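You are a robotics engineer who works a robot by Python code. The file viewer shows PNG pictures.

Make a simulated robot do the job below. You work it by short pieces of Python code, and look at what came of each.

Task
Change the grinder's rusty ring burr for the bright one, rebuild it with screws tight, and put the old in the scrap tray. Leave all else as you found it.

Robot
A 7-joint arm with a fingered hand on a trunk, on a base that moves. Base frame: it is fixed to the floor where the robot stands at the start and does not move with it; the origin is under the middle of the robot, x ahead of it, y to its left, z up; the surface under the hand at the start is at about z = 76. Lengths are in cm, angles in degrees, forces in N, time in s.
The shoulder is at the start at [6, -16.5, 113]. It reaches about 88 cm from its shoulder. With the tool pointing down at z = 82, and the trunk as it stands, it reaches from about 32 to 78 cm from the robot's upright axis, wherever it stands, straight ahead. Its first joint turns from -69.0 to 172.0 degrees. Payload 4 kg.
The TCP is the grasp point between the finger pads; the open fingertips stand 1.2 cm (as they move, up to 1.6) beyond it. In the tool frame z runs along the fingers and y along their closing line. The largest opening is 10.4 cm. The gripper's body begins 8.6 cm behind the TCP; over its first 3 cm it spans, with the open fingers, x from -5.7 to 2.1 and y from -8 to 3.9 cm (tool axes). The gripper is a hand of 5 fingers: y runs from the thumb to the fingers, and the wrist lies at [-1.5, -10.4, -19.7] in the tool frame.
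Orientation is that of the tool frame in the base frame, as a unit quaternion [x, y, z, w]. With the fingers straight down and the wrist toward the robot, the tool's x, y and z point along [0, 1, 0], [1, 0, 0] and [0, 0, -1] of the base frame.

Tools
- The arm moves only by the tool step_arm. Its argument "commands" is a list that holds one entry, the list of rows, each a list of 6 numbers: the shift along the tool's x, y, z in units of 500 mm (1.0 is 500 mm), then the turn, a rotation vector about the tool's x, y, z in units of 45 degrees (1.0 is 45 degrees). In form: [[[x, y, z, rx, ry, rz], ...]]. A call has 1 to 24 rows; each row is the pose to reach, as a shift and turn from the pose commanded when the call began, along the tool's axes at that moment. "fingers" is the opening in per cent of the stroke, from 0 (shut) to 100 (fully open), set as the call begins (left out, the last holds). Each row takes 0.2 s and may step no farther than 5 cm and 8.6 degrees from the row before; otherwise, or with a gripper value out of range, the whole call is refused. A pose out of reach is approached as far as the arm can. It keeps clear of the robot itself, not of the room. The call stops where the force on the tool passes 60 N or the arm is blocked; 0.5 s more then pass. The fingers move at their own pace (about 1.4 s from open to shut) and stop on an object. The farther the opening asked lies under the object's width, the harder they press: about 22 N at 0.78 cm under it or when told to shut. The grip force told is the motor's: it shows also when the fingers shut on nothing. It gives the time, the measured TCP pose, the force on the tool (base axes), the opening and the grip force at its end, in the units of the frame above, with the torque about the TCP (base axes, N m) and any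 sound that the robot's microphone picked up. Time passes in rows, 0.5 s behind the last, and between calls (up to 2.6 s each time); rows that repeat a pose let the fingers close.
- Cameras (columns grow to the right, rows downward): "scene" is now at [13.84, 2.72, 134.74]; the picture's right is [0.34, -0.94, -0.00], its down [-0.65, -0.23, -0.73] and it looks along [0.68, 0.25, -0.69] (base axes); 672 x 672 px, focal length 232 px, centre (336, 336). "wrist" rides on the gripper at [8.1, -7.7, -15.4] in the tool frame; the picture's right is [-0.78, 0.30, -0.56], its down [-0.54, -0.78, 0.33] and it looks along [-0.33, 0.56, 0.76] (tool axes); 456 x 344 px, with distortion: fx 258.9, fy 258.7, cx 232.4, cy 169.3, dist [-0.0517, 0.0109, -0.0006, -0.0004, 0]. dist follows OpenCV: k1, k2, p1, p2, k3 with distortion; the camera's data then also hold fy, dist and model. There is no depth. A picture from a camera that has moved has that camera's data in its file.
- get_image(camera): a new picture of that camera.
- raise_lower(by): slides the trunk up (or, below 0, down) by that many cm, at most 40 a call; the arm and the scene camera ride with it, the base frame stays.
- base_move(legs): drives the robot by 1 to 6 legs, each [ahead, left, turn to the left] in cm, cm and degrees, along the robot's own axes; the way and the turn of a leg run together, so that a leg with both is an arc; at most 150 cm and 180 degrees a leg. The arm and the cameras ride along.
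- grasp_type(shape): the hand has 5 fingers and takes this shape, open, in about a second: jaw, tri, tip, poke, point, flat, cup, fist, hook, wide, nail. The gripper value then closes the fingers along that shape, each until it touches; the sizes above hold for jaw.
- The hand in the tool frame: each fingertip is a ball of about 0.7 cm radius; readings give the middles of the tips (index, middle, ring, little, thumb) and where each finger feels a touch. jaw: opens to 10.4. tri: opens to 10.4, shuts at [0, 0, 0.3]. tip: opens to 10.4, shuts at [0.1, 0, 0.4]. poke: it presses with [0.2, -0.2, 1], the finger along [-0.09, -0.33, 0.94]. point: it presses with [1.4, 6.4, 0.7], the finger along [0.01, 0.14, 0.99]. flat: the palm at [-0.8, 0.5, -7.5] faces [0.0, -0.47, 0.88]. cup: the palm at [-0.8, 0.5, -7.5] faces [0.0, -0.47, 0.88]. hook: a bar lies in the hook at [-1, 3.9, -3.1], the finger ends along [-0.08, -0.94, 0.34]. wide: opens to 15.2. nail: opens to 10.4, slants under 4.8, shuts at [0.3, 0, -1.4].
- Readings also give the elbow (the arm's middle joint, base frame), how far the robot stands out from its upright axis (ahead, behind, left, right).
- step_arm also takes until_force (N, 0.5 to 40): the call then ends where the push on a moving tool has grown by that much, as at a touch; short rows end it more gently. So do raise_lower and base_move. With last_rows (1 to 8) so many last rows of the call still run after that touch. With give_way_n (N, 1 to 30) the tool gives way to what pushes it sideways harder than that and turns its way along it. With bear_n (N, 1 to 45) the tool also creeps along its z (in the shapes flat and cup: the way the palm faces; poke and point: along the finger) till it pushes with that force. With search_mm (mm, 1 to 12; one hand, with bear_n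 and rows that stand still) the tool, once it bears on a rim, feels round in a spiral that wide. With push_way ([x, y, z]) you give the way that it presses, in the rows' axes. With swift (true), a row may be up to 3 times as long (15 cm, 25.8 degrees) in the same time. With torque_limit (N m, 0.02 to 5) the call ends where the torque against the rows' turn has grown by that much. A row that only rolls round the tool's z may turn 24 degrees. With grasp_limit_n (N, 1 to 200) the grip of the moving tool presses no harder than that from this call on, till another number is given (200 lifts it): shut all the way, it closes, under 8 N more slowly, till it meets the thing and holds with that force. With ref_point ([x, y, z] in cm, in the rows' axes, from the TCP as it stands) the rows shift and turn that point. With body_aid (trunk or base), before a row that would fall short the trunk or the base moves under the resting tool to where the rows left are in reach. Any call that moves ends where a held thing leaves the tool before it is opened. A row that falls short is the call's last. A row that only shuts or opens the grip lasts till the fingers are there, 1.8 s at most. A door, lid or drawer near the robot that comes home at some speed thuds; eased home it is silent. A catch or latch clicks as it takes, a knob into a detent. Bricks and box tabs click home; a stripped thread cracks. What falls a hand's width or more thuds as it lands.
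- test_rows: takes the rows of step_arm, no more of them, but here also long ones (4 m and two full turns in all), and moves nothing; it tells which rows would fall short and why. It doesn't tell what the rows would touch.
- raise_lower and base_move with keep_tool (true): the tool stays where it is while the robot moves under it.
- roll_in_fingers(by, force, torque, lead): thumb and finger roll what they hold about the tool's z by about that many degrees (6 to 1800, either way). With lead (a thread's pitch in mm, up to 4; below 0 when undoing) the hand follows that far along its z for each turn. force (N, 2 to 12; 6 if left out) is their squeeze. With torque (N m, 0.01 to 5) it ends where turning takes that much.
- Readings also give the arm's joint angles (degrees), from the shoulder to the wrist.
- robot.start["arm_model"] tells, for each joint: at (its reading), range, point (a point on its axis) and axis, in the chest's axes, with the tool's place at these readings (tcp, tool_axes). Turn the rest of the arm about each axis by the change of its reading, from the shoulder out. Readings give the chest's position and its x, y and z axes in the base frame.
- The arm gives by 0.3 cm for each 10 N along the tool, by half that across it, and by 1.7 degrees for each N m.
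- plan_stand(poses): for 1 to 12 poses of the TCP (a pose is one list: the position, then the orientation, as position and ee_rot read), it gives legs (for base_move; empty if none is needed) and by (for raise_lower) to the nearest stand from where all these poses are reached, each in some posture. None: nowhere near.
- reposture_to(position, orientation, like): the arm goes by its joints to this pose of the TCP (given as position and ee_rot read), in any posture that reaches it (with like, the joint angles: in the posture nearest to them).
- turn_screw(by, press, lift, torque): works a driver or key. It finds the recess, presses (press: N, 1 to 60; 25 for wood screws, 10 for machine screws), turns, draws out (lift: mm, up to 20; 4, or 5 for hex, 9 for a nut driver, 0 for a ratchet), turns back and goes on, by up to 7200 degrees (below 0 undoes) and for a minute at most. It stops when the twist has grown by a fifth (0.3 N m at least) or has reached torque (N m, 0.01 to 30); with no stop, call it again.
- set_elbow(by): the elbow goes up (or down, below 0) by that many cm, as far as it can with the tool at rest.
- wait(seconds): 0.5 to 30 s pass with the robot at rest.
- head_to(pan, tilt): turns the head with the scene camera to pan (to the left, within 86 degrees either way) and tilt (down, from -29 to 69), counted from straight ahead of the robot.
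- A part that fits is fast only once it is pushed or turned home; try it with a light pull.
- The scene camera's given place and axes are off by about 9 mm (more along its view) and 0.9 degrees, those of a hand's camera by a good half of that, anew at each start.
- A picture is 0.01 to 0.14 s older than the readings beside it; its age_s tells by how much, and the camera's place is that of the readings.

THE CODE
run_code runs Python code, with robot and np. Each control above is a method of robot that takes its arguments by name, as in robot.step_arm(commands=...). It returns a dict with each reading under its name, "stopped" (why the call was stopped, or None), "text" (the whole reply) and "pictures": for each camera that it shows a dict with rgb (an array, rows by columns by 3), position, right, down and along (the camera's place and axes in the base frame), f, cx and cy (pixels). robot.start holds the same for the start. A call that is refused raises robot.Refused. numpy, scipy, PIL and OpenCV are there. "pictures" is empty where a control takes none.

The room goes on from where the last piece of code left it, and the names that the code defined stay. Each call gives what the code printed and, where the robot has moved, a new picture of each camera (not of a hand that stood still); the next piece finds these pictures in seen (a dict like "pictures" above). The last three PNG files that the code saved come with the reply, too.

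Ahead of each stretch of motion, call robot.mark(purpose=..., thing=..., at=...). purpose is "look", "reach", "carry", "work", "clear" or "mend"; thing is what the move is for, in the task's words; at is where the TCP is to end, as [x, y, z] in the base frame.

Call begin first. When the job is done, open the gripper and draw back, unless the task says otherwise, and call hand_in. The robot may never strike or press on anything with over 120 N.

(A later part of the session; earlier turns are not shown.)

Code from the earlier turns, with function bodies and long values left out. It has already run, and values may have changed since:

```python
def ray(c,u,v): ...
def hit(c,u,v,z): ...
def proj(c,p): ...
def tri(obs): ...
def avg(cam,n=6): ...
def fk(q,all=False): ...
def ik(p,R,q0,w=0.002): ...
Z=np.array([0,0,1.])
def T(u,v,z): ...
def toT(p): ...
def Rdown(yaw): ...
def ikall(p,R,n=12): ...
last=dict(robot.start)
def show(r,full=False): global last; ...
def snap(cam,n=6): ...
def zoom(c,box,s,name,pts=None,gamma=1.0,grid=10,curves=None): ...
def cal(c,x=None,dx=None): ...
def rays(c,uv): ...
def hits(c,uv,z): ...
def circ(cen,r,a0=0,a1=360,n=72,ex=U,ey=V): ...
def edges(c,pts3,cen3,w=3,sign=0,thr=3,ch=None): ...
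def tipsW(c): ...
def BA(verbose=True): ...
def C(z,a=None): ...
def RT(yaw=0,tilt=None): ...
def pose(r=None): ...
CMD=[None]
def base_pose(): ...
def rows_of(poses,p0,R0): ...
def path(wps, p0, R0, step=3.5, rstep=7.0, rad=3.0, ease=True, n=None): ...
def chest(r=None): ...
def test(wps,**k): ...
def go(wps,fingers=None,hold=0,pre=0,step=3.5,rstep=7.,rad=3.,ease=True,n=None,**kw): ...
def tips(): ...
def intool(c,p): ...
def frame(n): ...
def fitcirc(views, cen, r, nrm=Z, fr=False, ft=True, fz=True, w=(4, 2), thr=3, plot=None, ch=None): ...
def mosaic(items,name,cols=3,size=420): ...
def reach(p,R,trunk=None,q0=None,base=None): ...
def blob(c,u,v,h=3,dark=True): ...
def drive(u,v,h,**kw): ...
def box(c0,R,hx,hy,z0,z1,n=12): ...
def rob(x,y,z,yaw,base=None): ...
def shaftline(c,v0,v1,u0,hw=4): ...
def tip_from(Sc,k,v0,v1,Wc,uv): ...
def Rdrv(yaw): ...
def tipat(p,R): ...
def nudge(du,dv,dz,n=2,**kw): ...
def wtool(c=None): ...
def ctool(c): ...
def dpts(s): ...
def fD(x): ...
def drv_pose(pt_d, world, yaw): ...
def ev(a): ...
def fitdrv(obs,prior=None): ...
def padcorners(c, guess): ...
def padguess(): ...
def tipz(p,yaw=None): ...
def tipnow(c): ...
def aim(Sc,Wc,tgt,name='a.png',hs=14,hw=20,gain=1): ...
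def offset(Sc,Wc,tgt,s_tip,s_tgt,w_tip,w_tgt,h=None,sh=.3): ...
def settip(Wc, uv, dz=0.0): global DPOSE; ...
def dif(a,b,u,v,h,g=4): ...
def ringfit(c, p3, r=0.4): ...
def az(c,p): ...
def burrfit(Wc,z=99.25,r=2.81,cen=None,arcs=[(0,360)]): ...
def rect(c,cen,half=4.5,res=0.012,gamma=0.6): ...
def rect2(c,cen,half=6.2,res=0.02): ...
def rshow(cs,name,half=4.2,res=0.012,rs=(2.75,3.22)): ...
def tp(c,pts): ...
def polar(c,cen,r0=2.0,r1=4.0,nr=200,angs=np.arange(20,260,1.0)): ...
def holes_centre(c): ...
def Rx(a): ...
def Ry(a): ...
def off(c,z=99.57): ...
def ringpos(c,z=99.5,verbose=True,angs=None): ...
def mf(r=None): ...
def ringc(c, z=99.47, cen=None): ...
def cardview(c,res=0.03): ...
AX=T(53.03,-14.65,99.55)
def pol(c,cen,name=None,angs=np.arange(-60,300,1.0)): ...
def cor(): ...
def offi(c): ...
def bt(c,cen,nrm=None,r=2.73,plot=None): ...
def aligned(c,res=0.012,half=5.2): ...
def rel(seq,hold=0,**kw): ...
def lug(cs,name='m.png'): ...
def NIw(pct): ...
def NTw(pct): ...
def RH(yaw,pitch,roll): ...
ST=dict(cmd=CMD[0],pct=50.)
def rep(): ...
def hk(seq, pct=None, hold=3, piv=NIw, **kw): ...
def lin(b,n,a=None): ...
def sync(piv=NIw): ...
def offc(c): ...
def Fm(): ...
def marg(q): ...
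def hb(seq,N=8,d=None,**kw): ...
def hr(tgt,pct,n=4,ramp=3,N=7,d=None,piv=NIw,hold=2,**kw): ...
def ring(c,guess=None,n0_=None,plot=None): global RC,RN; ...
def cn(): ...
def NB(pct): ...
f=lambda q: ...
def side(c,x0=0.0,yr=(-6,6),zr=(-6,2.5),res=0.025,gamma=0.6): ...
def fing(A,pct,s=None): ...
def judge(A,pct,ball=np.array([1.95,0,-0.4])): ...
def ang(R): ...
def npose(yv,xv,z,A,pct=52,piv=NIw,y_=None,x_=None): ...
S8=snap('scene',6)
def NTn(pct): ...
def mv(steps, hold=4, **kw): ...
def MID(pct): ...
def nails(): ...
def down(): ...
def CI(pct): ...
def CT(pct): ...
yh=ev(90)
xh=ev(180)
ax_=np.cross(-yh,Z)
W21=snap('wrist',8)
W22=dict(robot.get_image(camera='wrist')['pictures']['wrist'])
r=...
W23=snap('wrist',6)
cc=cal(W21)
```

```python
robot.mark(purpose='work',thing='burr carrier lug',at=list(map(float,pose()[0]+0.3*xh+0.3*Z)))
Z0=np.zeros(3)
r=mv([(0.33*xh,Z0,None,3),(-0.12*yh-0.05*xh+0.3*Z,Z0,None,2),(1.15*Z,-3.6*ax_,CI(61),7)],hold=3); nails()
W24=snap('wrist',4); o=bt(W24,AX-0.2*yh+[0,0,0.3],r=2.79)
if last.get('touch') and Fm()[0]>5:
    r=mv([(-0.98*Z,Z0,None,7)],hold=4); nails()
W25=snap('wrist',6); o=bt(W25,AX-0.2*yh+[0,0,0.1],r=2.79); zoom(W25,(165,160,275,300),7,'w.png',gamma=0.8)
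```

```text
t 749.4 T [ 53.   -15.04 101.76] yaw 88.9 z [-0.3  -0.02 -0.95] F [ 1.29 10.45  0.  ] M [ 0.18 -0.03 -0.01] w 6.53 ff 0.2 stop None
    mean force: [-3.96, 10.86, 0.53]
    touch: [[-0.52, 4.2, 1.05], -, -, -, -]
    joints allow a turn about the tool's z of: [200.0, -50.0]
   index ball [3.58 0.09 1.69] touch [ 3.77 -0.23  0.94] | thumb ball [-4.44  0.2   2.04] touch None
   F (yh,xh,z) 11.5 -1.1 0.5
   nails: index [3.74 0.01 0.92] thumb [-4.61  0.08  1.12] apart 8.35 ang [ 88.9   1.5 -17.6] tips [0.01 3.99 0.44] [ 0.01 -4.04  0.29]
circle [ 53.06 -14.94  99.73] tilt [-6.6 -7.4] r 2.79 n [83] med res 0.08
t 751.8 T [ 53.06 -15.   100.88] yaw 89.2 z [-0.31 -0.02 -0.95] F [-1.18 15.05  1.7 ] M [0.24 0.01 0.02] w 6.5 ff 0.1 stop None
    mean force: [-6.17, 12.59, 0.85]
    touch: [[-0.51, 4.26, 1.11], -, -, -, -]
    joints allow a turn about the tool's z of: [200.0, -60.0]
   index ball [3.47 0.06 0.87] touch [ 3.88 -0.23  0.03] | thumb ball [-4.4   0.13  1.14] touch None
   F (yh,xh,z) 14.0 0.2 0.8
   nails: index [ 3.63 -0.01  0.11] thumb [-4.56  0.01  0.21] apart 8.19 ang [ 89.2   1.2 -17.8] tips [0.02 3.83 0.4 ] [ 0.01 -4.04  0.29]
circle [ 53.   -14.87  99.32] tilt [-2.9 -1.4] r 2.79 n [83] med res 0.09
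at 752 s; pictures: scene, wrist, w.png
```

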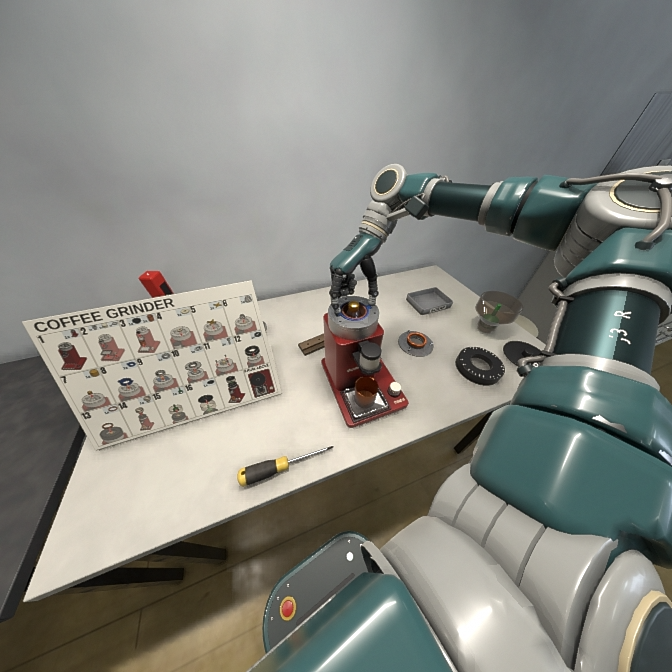

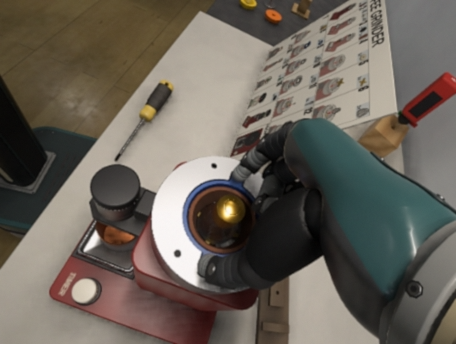

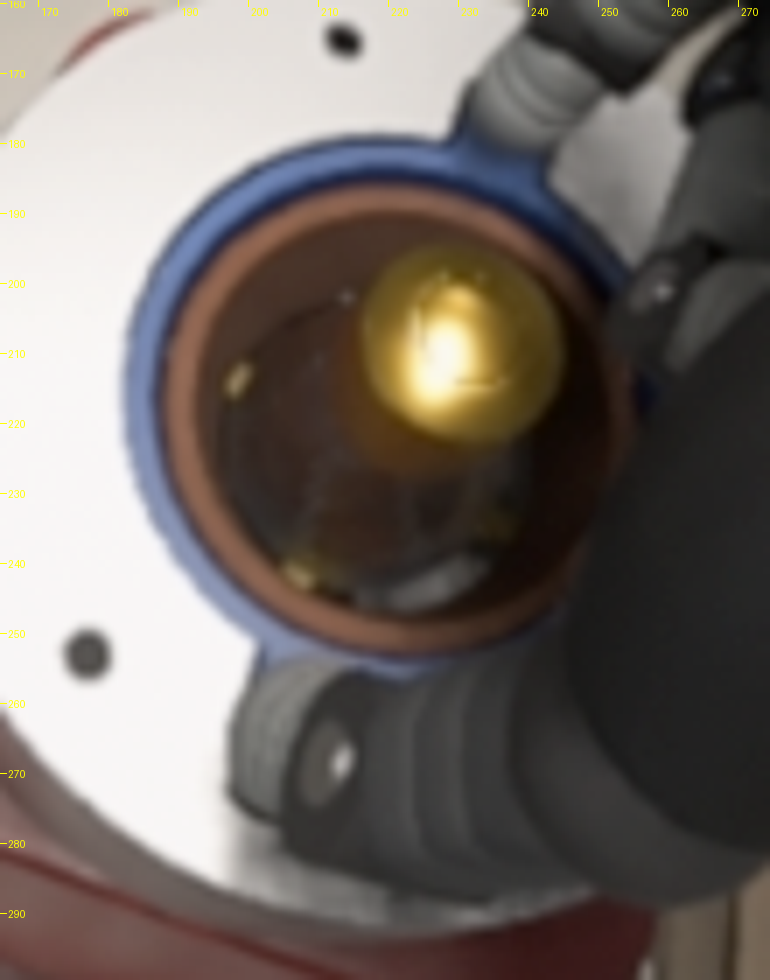

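```python
r=mv([(0.08*yh+0.03*Z,-1.1*ax_,CI(61),2)],hold=4); nails()
```

```text
t 753.3 T [ 52.96 -14.9  100.91] yaw 89.1 z [-0.31  0.   -0.95] F [ 0.27 13.92  2.1 ] M [ 0.19 -0.01  0.06] w 6.35 ff 0.0 stop None
    mean force: [-6.33, 12.66, 1.49]
    touch: [[-0.57, 4.13, 1.04], -, -, -, -]
    joints allow a turn about the tool's z of: [200.0, -60.0]
   index ball [3.56 0.02 1.  ] touch [ 3.87 -0.22  0.19] | thumb ball [-4.29  0.23  1.09] touch None
   F (yh,xh,z) 14.2 0.3 1.5
   nails: index [ 3.74 -0.05  0.24] thumb [-4.43  0.11  0.16] apart 8.17 ang [ 89.1   0.  -17.9] tips [-0.1   3.81  0.35] [ 0.01 -4.04  0.29]
at 753 s; pictures: scene, wrist
```

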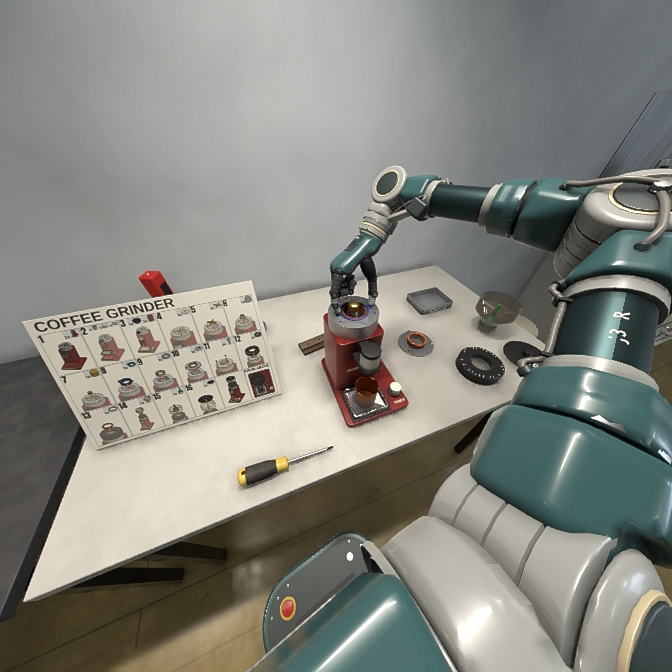

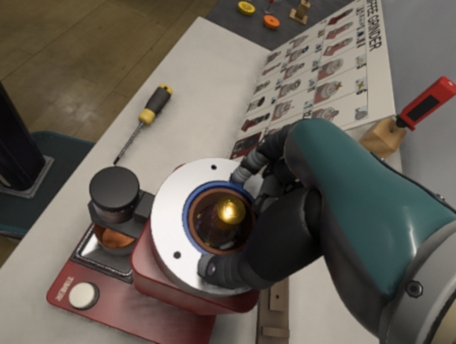

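```python
r=mv([(0.1*yh-0.06*Z,-0.6*ax_,CI(61),2)],hold=4); nails()
```

```text
t 754.6 T [ 52.99 -14.91 100.91] yaw 89.2 z [-0.3   0.01 -0.95] F [ 1.27 13.22  3.7 ] M [ 0.06 -0.01  0.  ] w 6.43 ff 0.1 stop None
    mean force: [-4.4, 12.65, 3.36]
    touch: [[-0.55, 4.1, 1.18], -, -, -, [-0.52, -4.3, 1.17]]
    joints allow a turn about the tool's z of: [200.0, -60.0]
   index ball [3.59 0.15 0.97] touch [ 3.85 -0.19  0.1 ] | thumb ball [-4.29  0.19  1.06] touch [-4.55 -0.04  0.06]
   F (yh,xh,z) 13.3 -1.4 3.4
   nails: index [3.77 0.07 0.21] thumb [-4.43  0.07  0.12] apart 8.20 ang [ 89.2  -0.4 -17.7] tips [0.03 3.84 0.45] [ 0.01 -4.04  0.29]
at 755 s; pictures: scene, wrist
```

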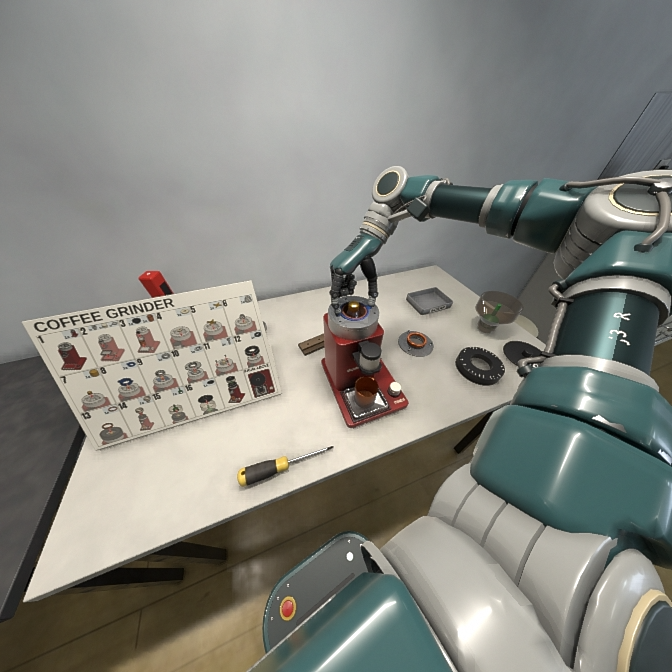

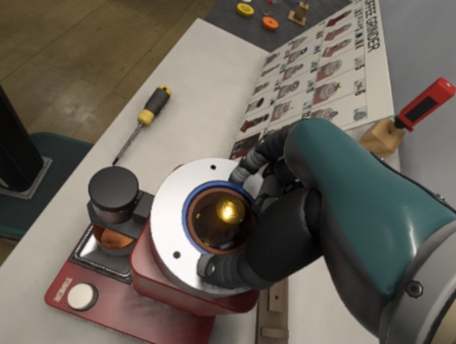

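```python
robot.mark(purpose='reach',thing='burr carrier',at=list(map(float,pose()[0]+0.35*yh)))
r=mv([(0.2*yh,0.15*ax_,CI(61),2)],hold=3); nails()
if Fm()[0]<12.5 and Fm()[0]>3:
    r=mv([(0*Z,Z0,None,1),(0.15*yh,Z0,None,2)],hold=5,fingers=52.0,grasp_limit_n=20); nails()
W26=dict(robot.get_image(camera='wrist')['pictures']['wrist']); W26['cam']='wrist'; zoom(W26,(165,160,275,300),7,'w.png',gamma=0.8)
```

```text
t 756.1 T [ 53.07 -14.75 100.9 ] yaw 89.2 z [-0.3   0.01 -0.95] F [ 1.38 12.29  4.7 ] M [-0.08 -0.01 -0.01] w 6.19 ff 0.1 stop None
    mean force: [-4.27, 10.92, 4.83]
    touch: [[-0.39, 4.01, 1.08], -, -, -, [-0.54, -4.28, 1.12]]
    joints allow a turn about the tool's z of: [200.0, -60.0]
   index ball [3.64 0.   0.98] touch [ 3.91 -0.14  0.22] | thumb ball [-4.14  0.12  1.05] touch [-4.38 -0.15  0.1 ]
   F (yh,xh,z) 11.7 -0.8 4.8
   nails: index [ 3.82 -0.07  0.22] thumb [-4.28 -0.    0.12] apart 8.10 ang [ 89.2  -0.3 -17.7] tips [-0.03  3.74  0.4 ] [ 0.01 -4.04  0.29]
t 758.6 T [ 53.   -14.83 100.85] yaw 89.2 z [-0.3   0.   -0.95] F [1.18 5.3  6.4 ] M [-0.21 -0.    0.  ] w 6.53 ff 0.1 stop None
    mean force: [-2.93, 6.82, 4.91]
    touch: [[-0.49, 4.17, 1.11], -, -, -, [-0.46, -4.64, 1.14]]
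    joints allow a turn about the tool's z of: [200.0, -60.0]
   index ball [3.63 0.16 0.9 ] touch [ 3.99 -0.15  0.09] | thumb ball [-4.51  0.16  0.96] touch [-4.82  0.01  0.08]
   F (yh,xh,z) 7.4 -0.3 4.9
   nails: index [3.81 0.09 0.15] thumb [-4.65  0.04  0.02] apart 8.46 ang [ 89.2   0.  -17.8] tips [0.05 3.81 0.43] [-0.04 -4.33  0.35]
at 759 s; pictures: scene, wrist, w.png
```

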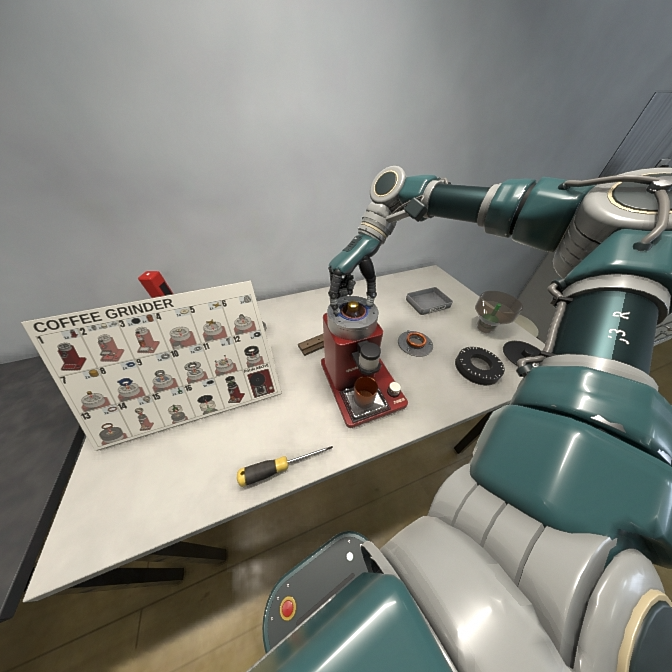

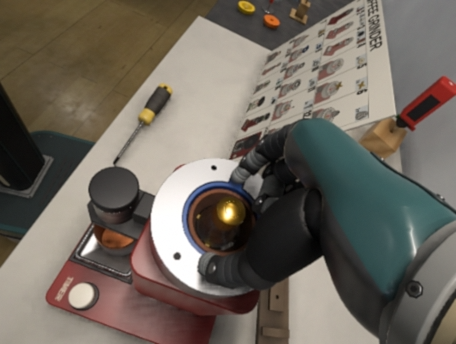

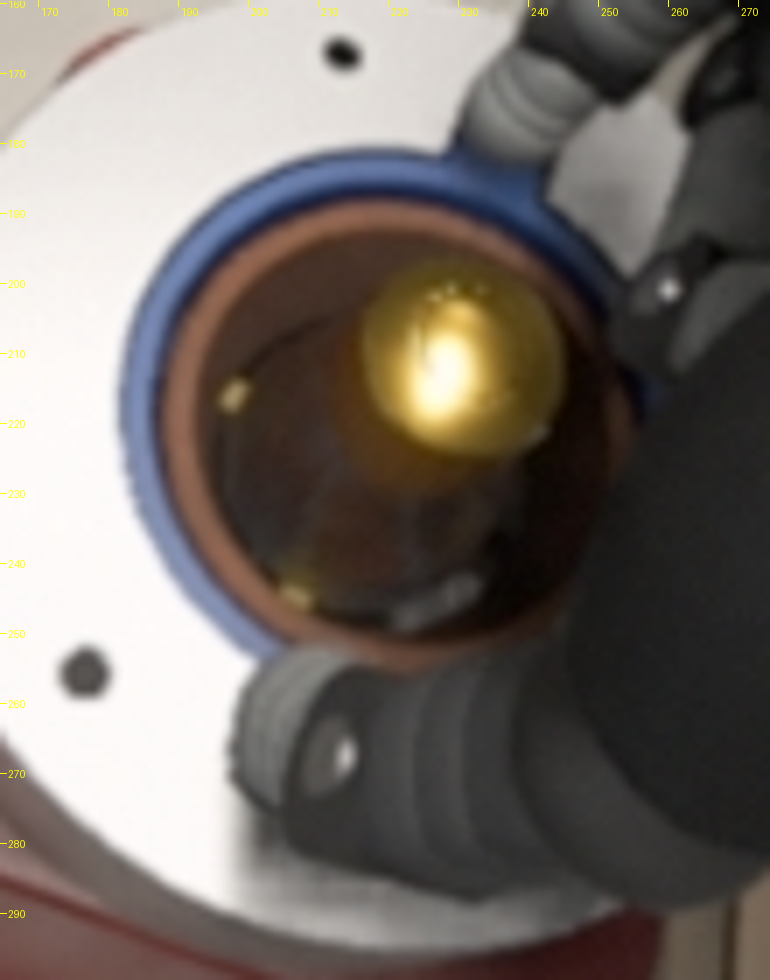

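```python
r=mv([(-0.04*yh,1.2*ax_,CI(61),14)],hold=5); nails()
W27=dict(robot.get_image(camera='wrist')['pictures']['wrist']); W27['cam']='wrist'; zoom(W27,(165,160,275,300),7,'w.png',gamma=0.8)
```

```text
t 763.0 T [ 52.94 -14.57 100.69] yaw 89.0 z [-0.31 -0.01 -0.95] F [ 0.84 14.42  2.  ] M [ 0.2  -0.03 -0.03] w 5.58 ff 0.0 stop None
    mean force: [-5.2, 13.92, 1.91]
    touch: [[-0.46, 3.76, 1.11], -, -, -, [-0.49, -3.85, 1.14]]
    joints allow a turn about the tool's z of: [200.0, -60.0]
   index ball [3.53 0.12 0.68] touch [ 3.82 -0.06 -0.11] | thumb ball [-3.34  0.22  0.9 ] touch [-3.79  0.04 -0.04]
   F (yh,xh,z) 14.8 -1.2 1.9
   nails: index [ 3.7   0.06 -0.08] thumb [-3.5   0.11 -0.03] apart 7.20 ang [ 89.    0.8 -18.2] tips [-0.04  3.46  0.42] [-0.02 -3.42  0.3 ]
at 763 s; pictures: scene, wrist, w.png
```

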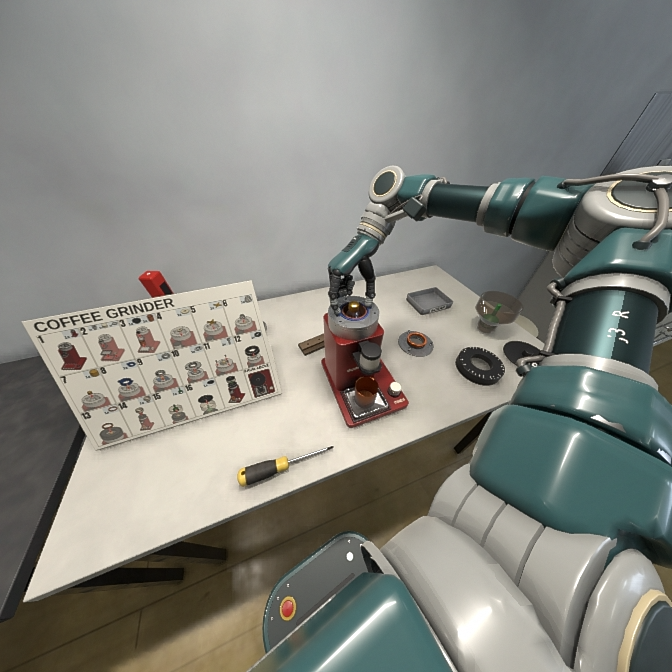

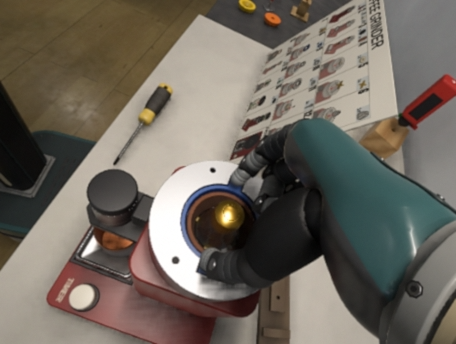

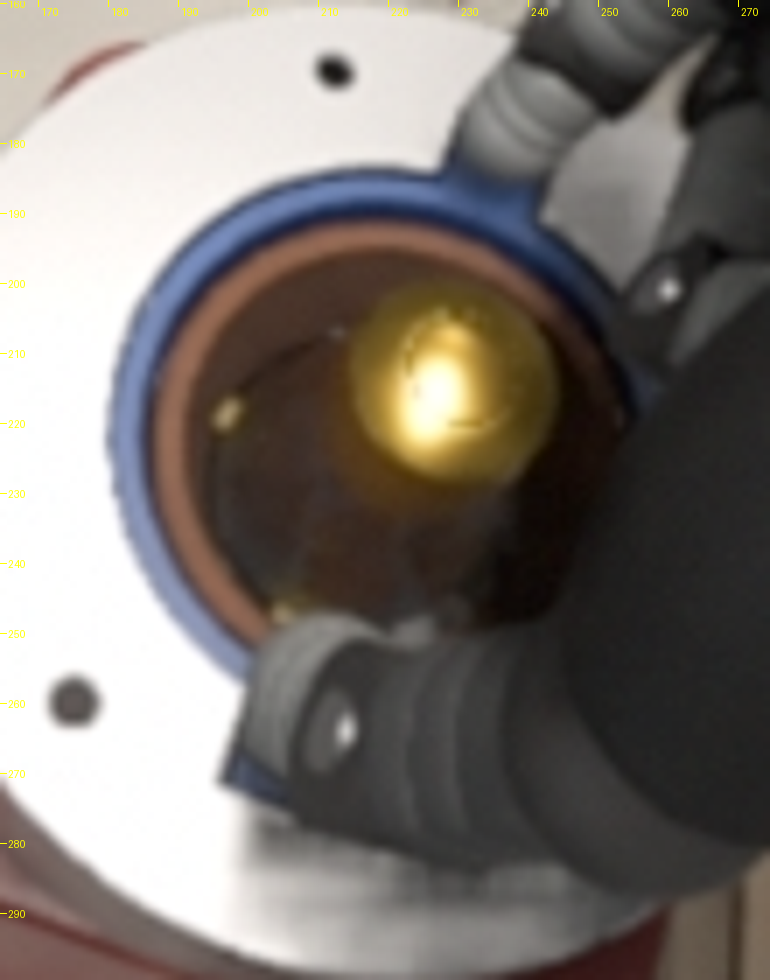

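```python
robot.mark(purpose='mend',thing='burr carrier',at=list(map(float,pose()[0]+0.8*xh+0.6*Z)))
r=mv([(-0.16*yh,2.0*ax_,CI(53),2),(0.5*Z,-5.5*Z,CI(55),4),(0.5*Z,-5.5*Z,CI(55),4)],hold=3,fingers=55.3,grasp_limit_n=200); ST['pct']=55.3; nails()
W28=snap('wrist',4); o=bt(W28,AX-0.2*yh+[0,0,0.3],r=2.79); zoom(W28,(165,160,275,300),7,'w.png',gamma=0.8)
```

```text
t 766.4 T [ 52.37 -14.58 101.97] yaw 78.2 z [-0.31  0.03 -0.95] F [ 1.3  15.86  1.  ] M [ 0.25 -0.03  0.06] w 5.9 ff 0.1 stop None
    mean force: [-5.78, 15.27, 1.37]
    touch: [[-0.49, 3.83, 1.04], -, -, -, -]
    joints allow a turn about the tool's z of: [190.0, -70.0]
   index ball [ 3.75 -0.02  1.91] touch [ 3.74 -0.26  1.13] | thumb ball [-3.53  1.45  2.26] touch None
   F (yh,xh,z) 16.3 -1.3 1.4
   nails: index [ 3.88 -0.12  1.14] thumb [-3.73  1.37  1.34] apart 7.76 ang [ 78.2   2.3 -17.9] tips [-0.03  3.76  0.37] [-0.06 -3.68  0.3 ]
circle [ 53.14 -14.58  99.48] tilt [ -0.2 -11.2] r 2.79 n [50] med res 0.10
at 766 s; pictures: scene, wrist, w.png
```

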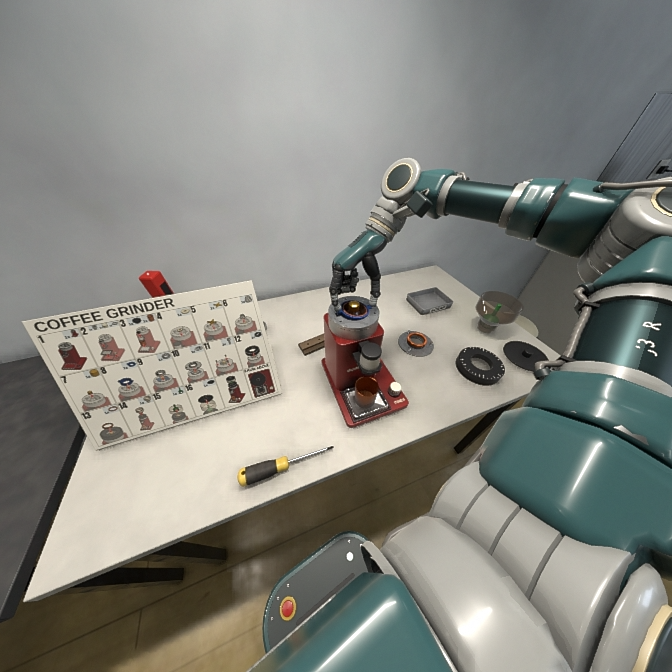

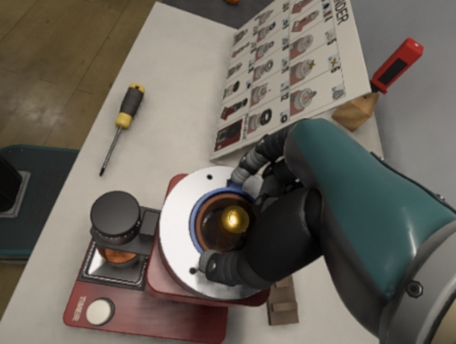

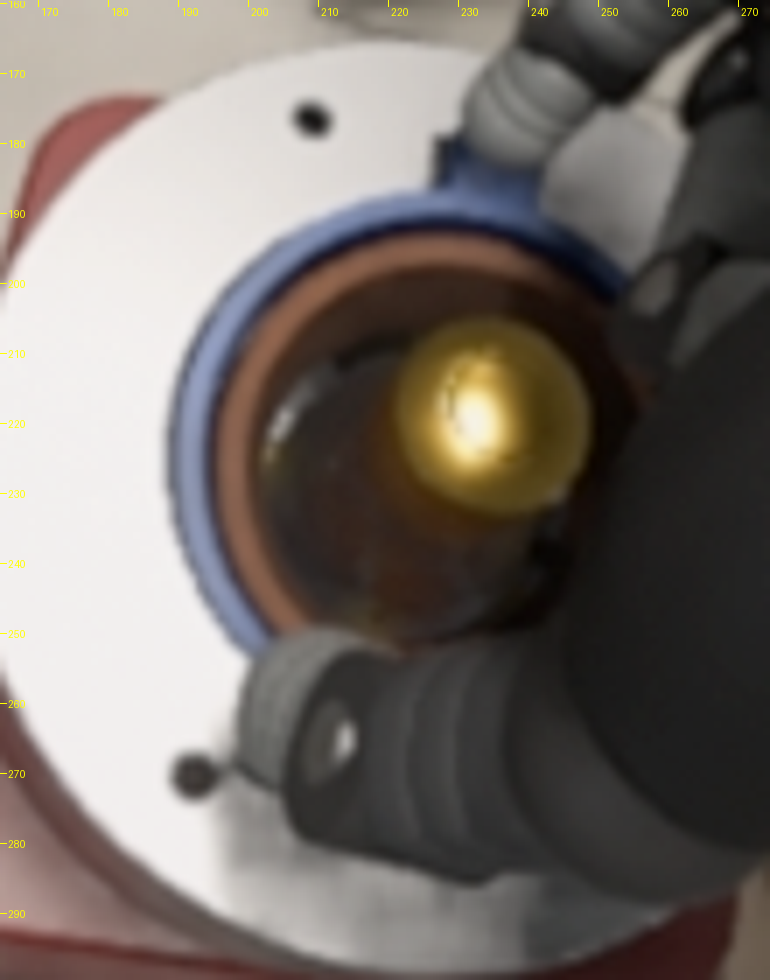

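```python
S28=snap('scene',16)
zoom(S28,(320,285,390,340),14,'s.png',gamma=0.9)
zoom(S8,(320,285,390,340),14,'m.png',gamma=0.7)
```

```text
at 766 s; pictures: s.png, m.png
```

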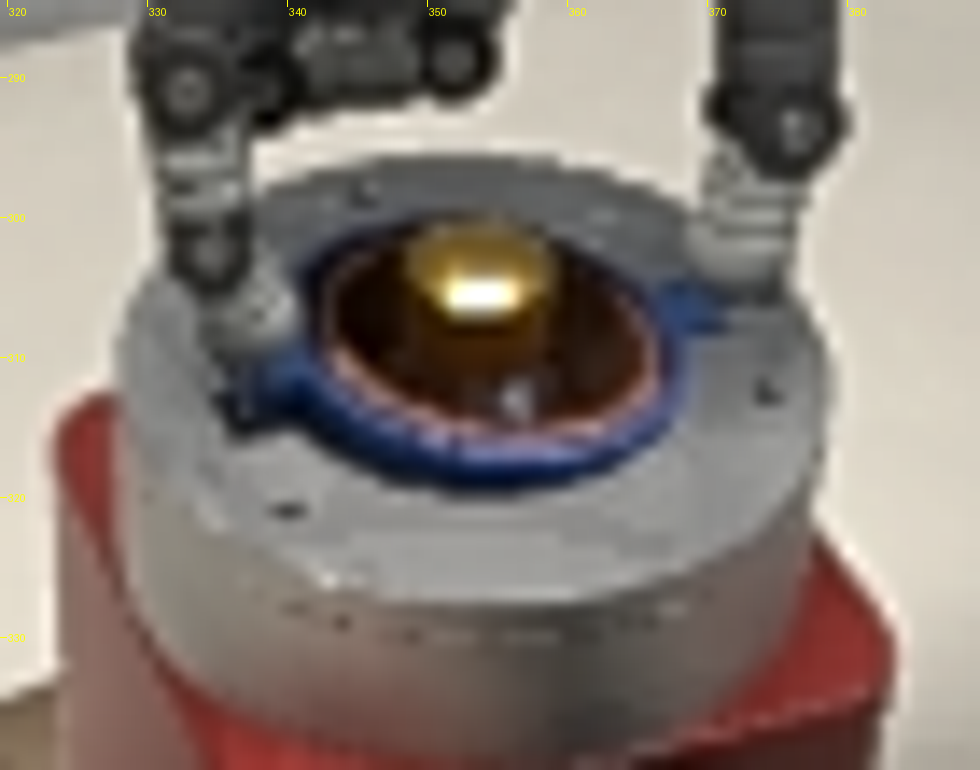

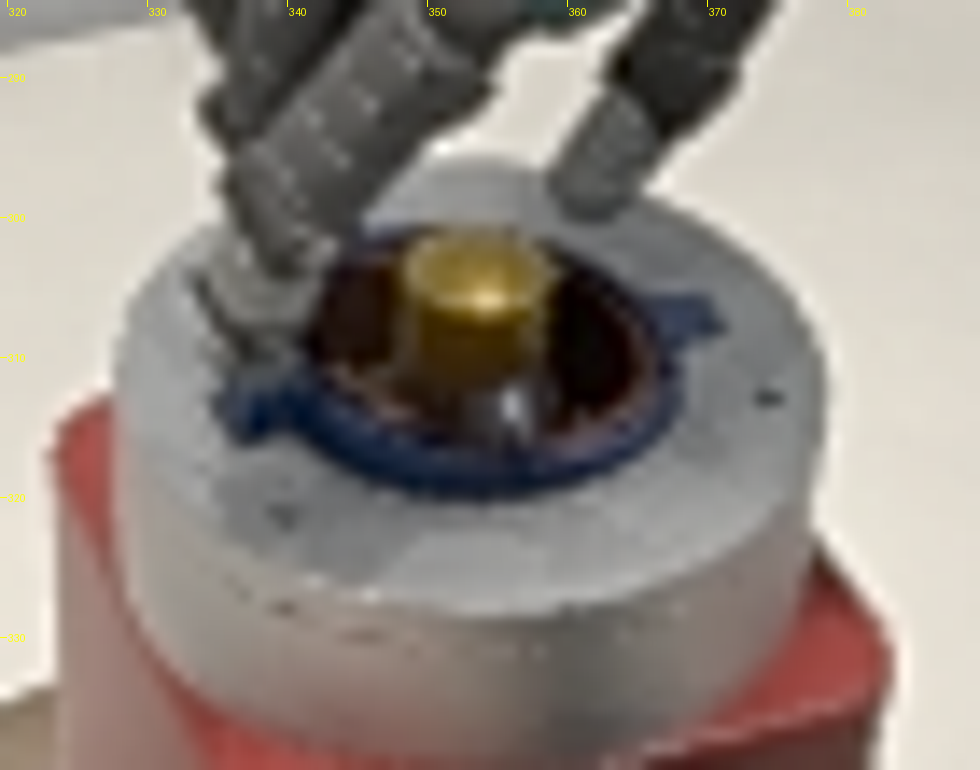

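```python
robot.mark(purpose='work',thing='burr carrier lug',at=list(map(float,pose()[0]+0.4*Z)))
def axp(): 
    y=ST['cmd'][1][:,1].copy(); y[2]=0; y/=np.linalg.norm(y); return np.cross(-y,Z)
r=mv([(0.85*Z-0.06*yh,-8*axp(),CI(55),17)],hold=3,until_force=4); nails()
S29=snap('scene',12); W29=snap('wrist',4)
zoom(S29,(320,285,390,340),14,'s.png',gamma=0.9); zoom(W29,(165,160,275,300),7,'w.png',gamma=0.8)
```

```text
t 770.6 T [ 52.15 -15.4  101.9 ] yaw 77.8 z [-0.29  0.15 -0.95] F [ 0.19 -0.31 -0.5 ] M [0.01 0.03 0.03] w 5.09 ff 0.0 stop stopped in row 18: the force on the tool changed by as much as was asked; the commanded pose now lies on the row's line, as far along as the tool got
    joints allow a turn about the tool's z of: [210.0, -70.0]
    stopped in row 18: the force on the tool changed by as much as was asked; the commanded pose now lies on the row's line, as far along as the tool got
   index ball [2.44 0.26 2.21] touch None | thumb ball [-4.3   1.69  1.73] touch None
   nails: index [2.67 0.14 1.47] thumb [-4.39  1.59  0.79] apart 7.24 ang [ 77.8  -4.9 -18.2] tips [-0.07  3.23  0.42] [-0.06 -3.68  0.3 ]
at 771 s; pictures: scene, wrist, s.png, w.png
```

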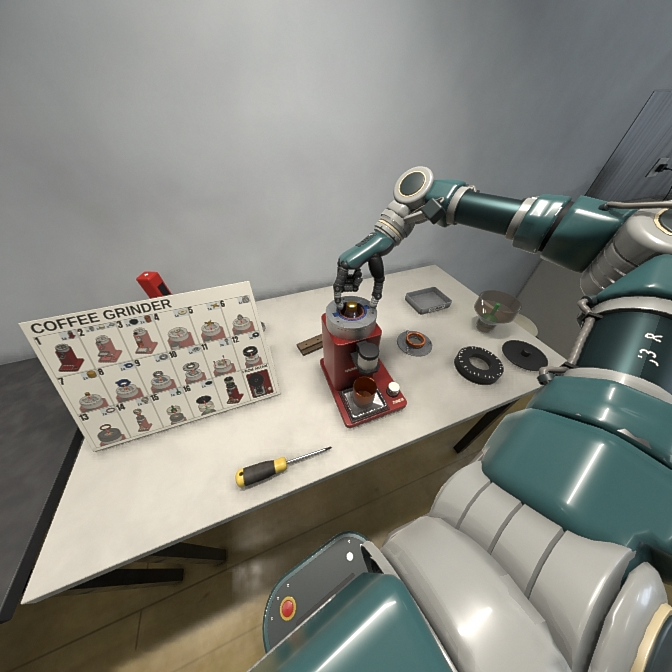

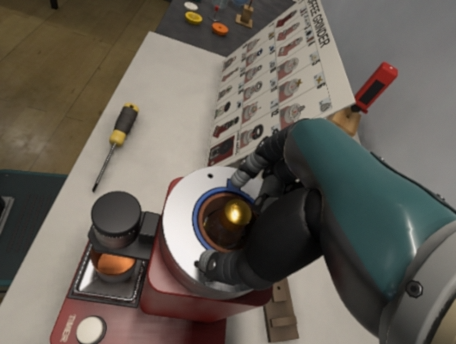

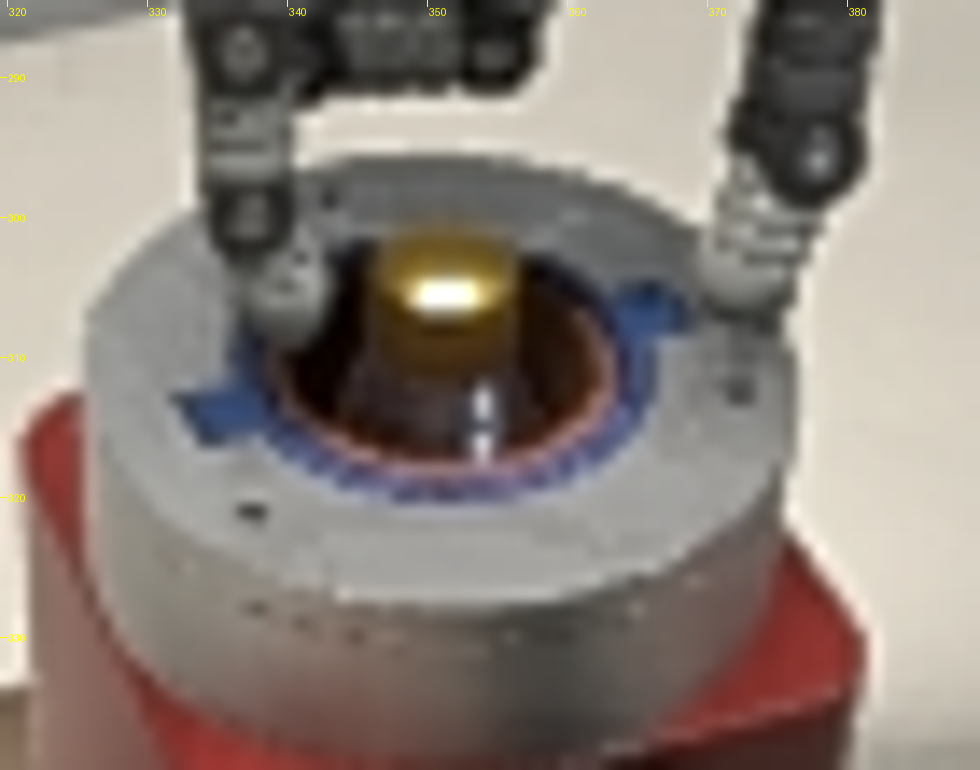

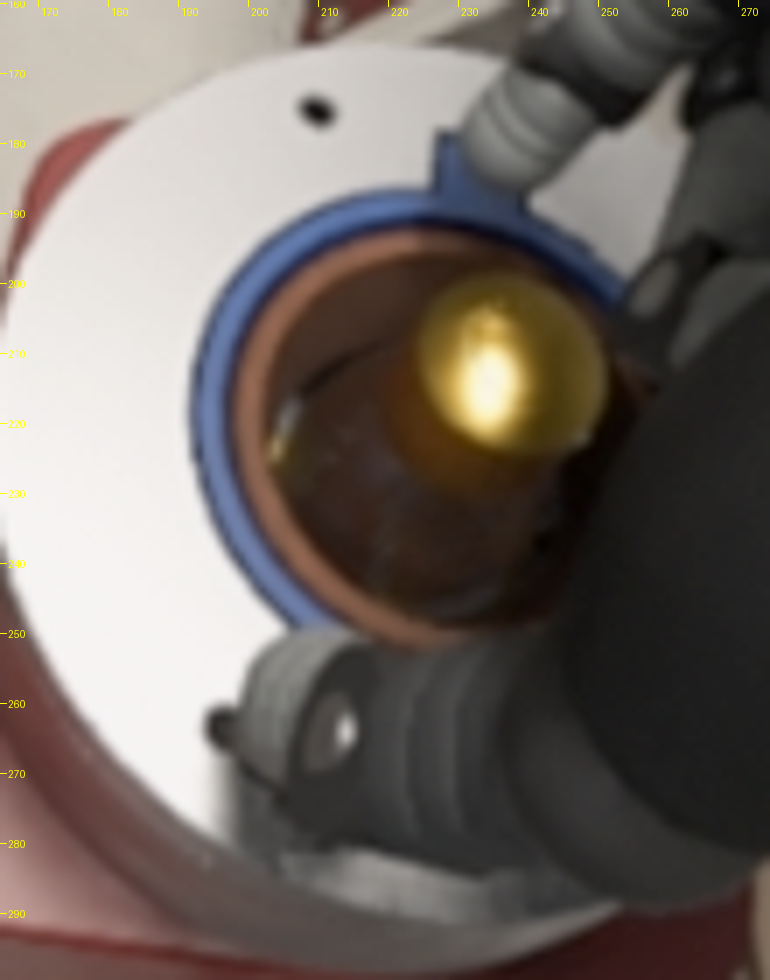

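```python
A=(80,4.5,-18); ST['pct']=50; CMD[0]=None
w2=npose(4.3,-0.12,1.2,A,pct=50,piv=CI); w3=npose(4.55,-0.12,0.4,A,pct=50,piv=CI)
robot.mark(purpose='mend',thing='burr carrier lug',at=list(map(float,w3[0])))
r=go([w2],step=0.8,fingers=46.5); r=go([w3],step=0.5,fingers=50)
sync(CI); nails()
a1=(4.5,-0.12,-0.15)+A; a2=(3.4,-0.12,-0.15)+A
r=hb(lin(a1,2)+[a1]*2+lin(a2,11,a=a1),N=8,d=np.array([0,0,-1.]),hold=4,piv=CI); nails()
W30=snap('wrist',4); zoom(W30,(165,160,275,300),7,'w.png',gamma=0.8)
```

```text
t 772.0 T [ 52.49 -13.73 102.36] yaw 80.1 z [-0.31 -0.02 -0.95] F [-0.36  0.17 -0.2 ] M [0.   0.03 0.03] w 4.8 ff 0.0 stop None
    joints allow a turn about the tool's z of: [180.0, -60.0]
t 773.1 T [ 52.45 -13.58 101.54] yaw 80.1 z [-0.31 -0.02 -0.95] F [-0.72  0.12 -0.7 ] M [-0.02  0.01 -0.02] w 5.11 ff 0.0 stop None
    joints allow a turn about the tool's z of: [180.0, -70.0]
sync [  4.55   0.02   0.59  80.07   4.5  -17.69] [ 4.5 17.7  0. ]
   nails: index [4.34 0.08 0.59] thumb [-2.45  1.13  0.94] apart 6.88 ang [ 80.1   4.5 -17.7] tips [0.02 3.22 0.4 ] [-0.07 -3.33  0.39]
t 777.4 T [ 52.78 -14.52 100.91] yaw 80.0 z [-0.32 -0.01 -0.95] F [2.99 6.55 7.5 ] M [ 0.38 -0.07 -0.01] w 5.45 ff 0.0 stop None
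    mean force: [-1.34, 5.07, 7.95]
    touch: [[-0.25, 3.79, 1.1], -, -, -, -]
    joints allow a turn about the tool's z of: [180.0, -70.0]
   index ball [ 3.56 -0.28  0.75] touch [ 3.8  -0.29 -0.01] | thumb ball [-3.16  0.89  1.19] touch None
   F (yh,xh,z) 5.2 -1.0 8.0
   nails: index [ 3.67 -0.37 -0.02] thumb [-3.37  0.81  0.27] apart 7.14 ang [ 80.    3.8 -18.3] tips [-0.05  3.5   0.38] [-0.07 -3.33  0.39]
at 777 s; pictures: scene, wrist, w.png
```

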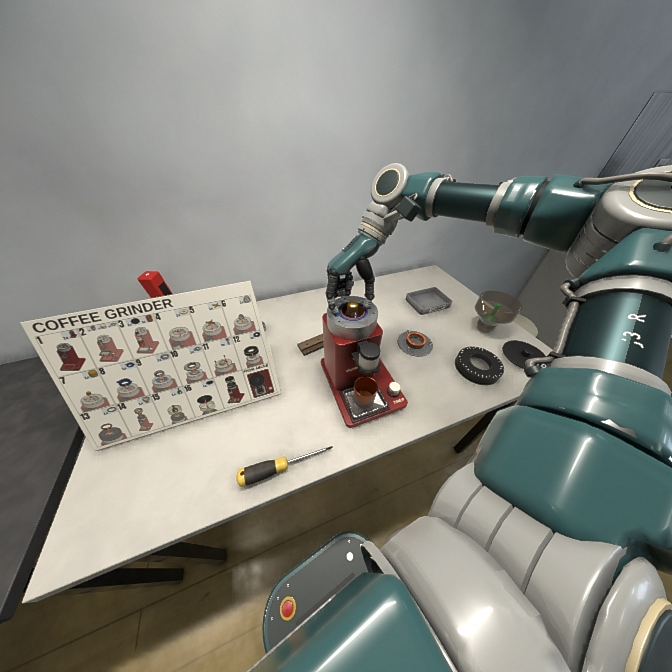

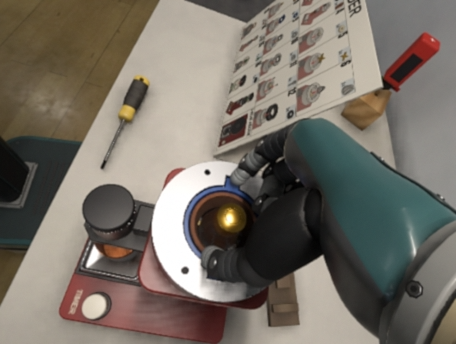

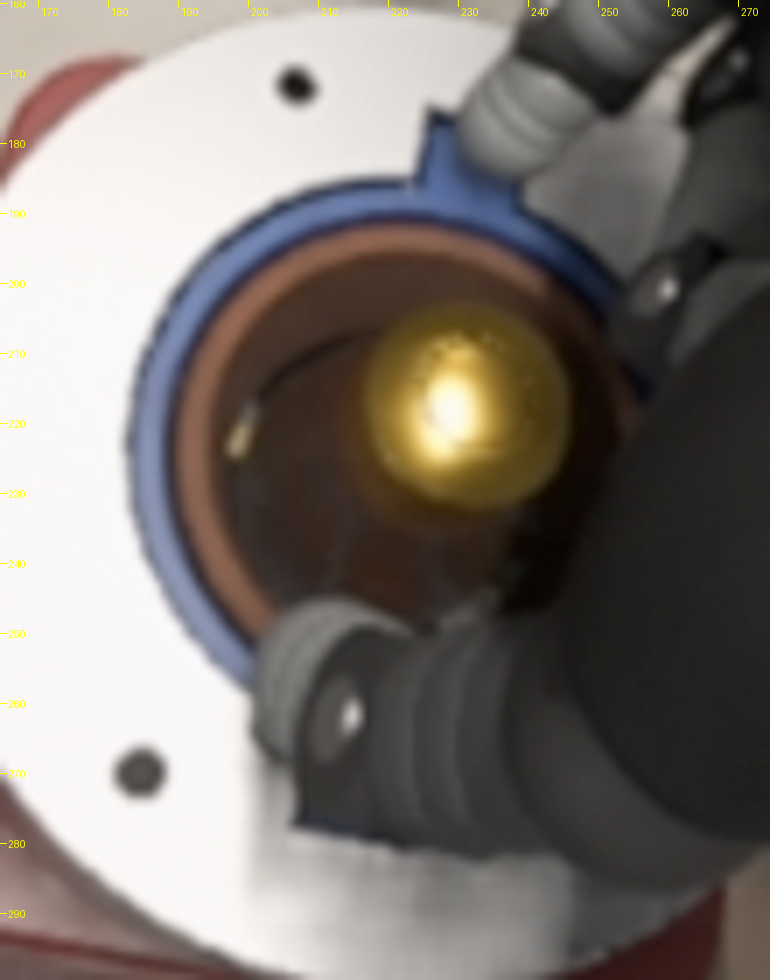

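```python
robot.mark(purpose='work',thing='burr carrier lug',at=list(map(float,pose()[0]+0.7*Z+0.3*xh)))
r=mv([(0.22*xh,Z0,None,2),(-0.12*yh+0.3*Z,-2*Z,CI(50),2),(1.17*Z,-10.0*axp(),CI(50),9)],hold=3); nails()
W31=snap('wrist',4); zoom(W31,(165,160,275,300),7,'w.png',gamma=0.8)
S31=snap('scene',12); zoom(S31,(320,285,390,340),14,'s.png',gamma=0.9)
```

```text
t 781.0 T [ 52.32 -14.52 101.52] yaw 78.1 z [-0.29  0.16 -0.94] F [ 1.17 13.94  1.1 ] M [ 0.12 -0.02  0.03] w 5.33 ff 0.1 stop None
    mean force: [-4.83, 13.42, 0.88]
    touch: [[-0.47, 3.59, 1.08], -, -, -, -]
    joints allow a turn about the tool's z of: [210.0, -70.0]
   index ball [3.47 0.2  1.94] touch [ 3.71 -0.15  1.15] | thumb ball [-3.07  1.44  1.26] touch None
   F (yh,xh,z) 14.2 -1.4 0.9
   nails: index [3.71 0.09 1.2 ] thumb [-3.14  1.34  0.31] apart 7.02 ang [ 78.1  -5.6 -18.6] tips [0.07 3.36 0.4 ] [-0.07 -3.33  0.39]
at 781 s; pictures: scene, wrist, w.png, s.png
```

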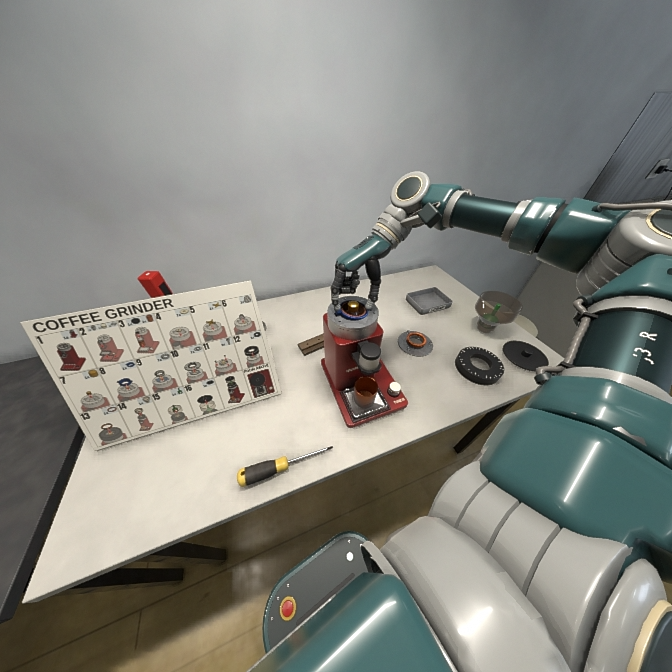

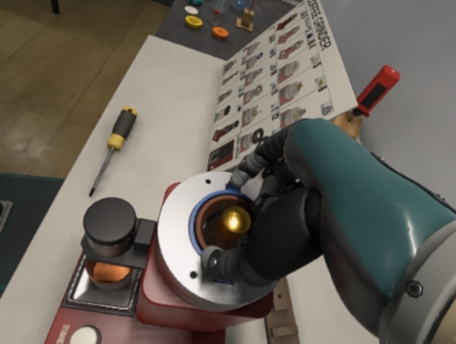

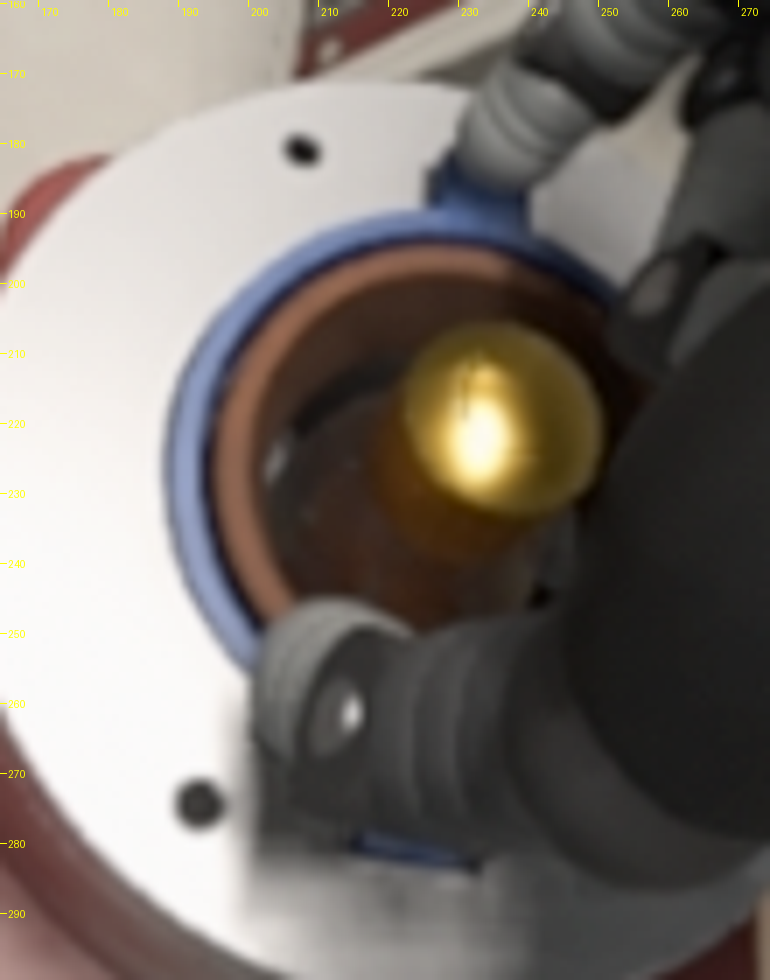

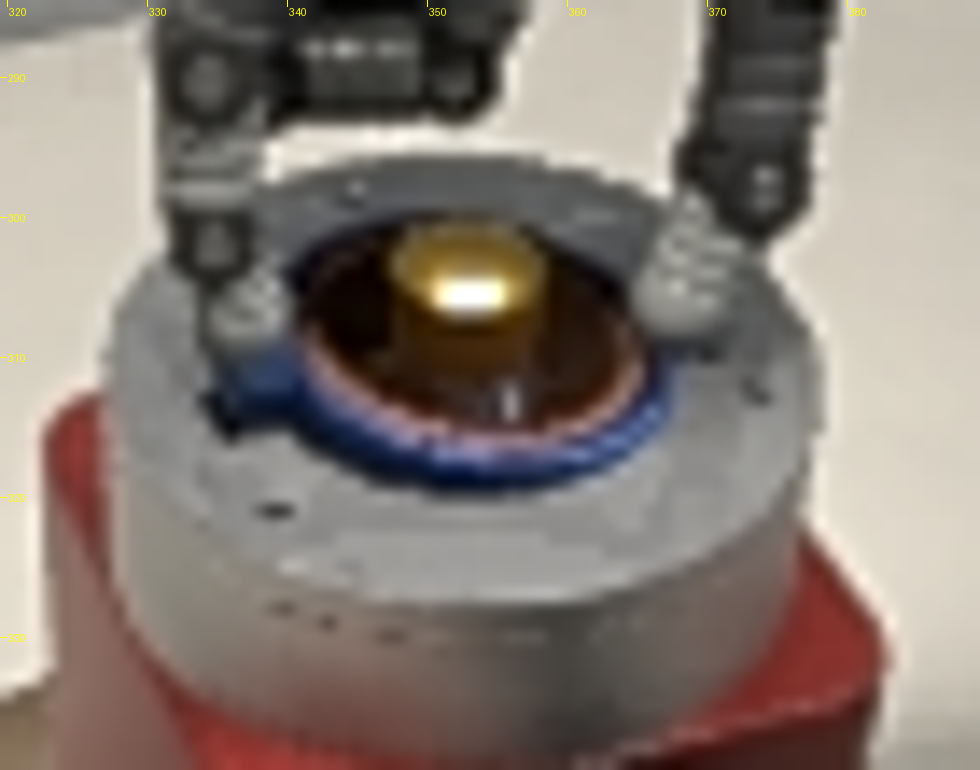

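```python
r=mv([(-0.15*yh,Z0,None,1),(0*Z,-3.0*axp(),CI(50),4)],hold=4); nails()
W32=snap('wrist',4); zoom(W32,(165,160,275,300),7,'w.png',gamma=0.8)
```

```text
t 782.9 T [ 52.32 -14.55 101.22] yaw 78.5 z [-0.28  0.21 -0.94] F [ 1.42 16.81  2.4 ] M [ 0.1  -0.06  0.12] w 5.27 ff 0.0 stop None
    mean force: [-4.91, 15.68, 3.44]
    touch: [[-0.47, 3.64, 1.05], -, -, -, [-0.45, -3.57, 1.14]]
    joints allow a turn about the tool's z of: [220.0, -70.0]
   index ball [3.45 0.22 1.84] touch [ 3.78 -0.16  1.11] | thumb ball [-3.05  1.4   0.76] touch [-3.18  1.3  -0.1 ]
   F (yh,xh,z) 16.3 -2.3 3.4
   nails: index [3.73 0.1  1.12] thumb [-3.06  1.29 -0.18] apart 7.01 ang [ 78.5  -9.  -18.3] tips [0.07 3.36 0.4 ] [-0.07 -3.33  0.39]
at 783 s; pictures: scene, wrist, w.png
```

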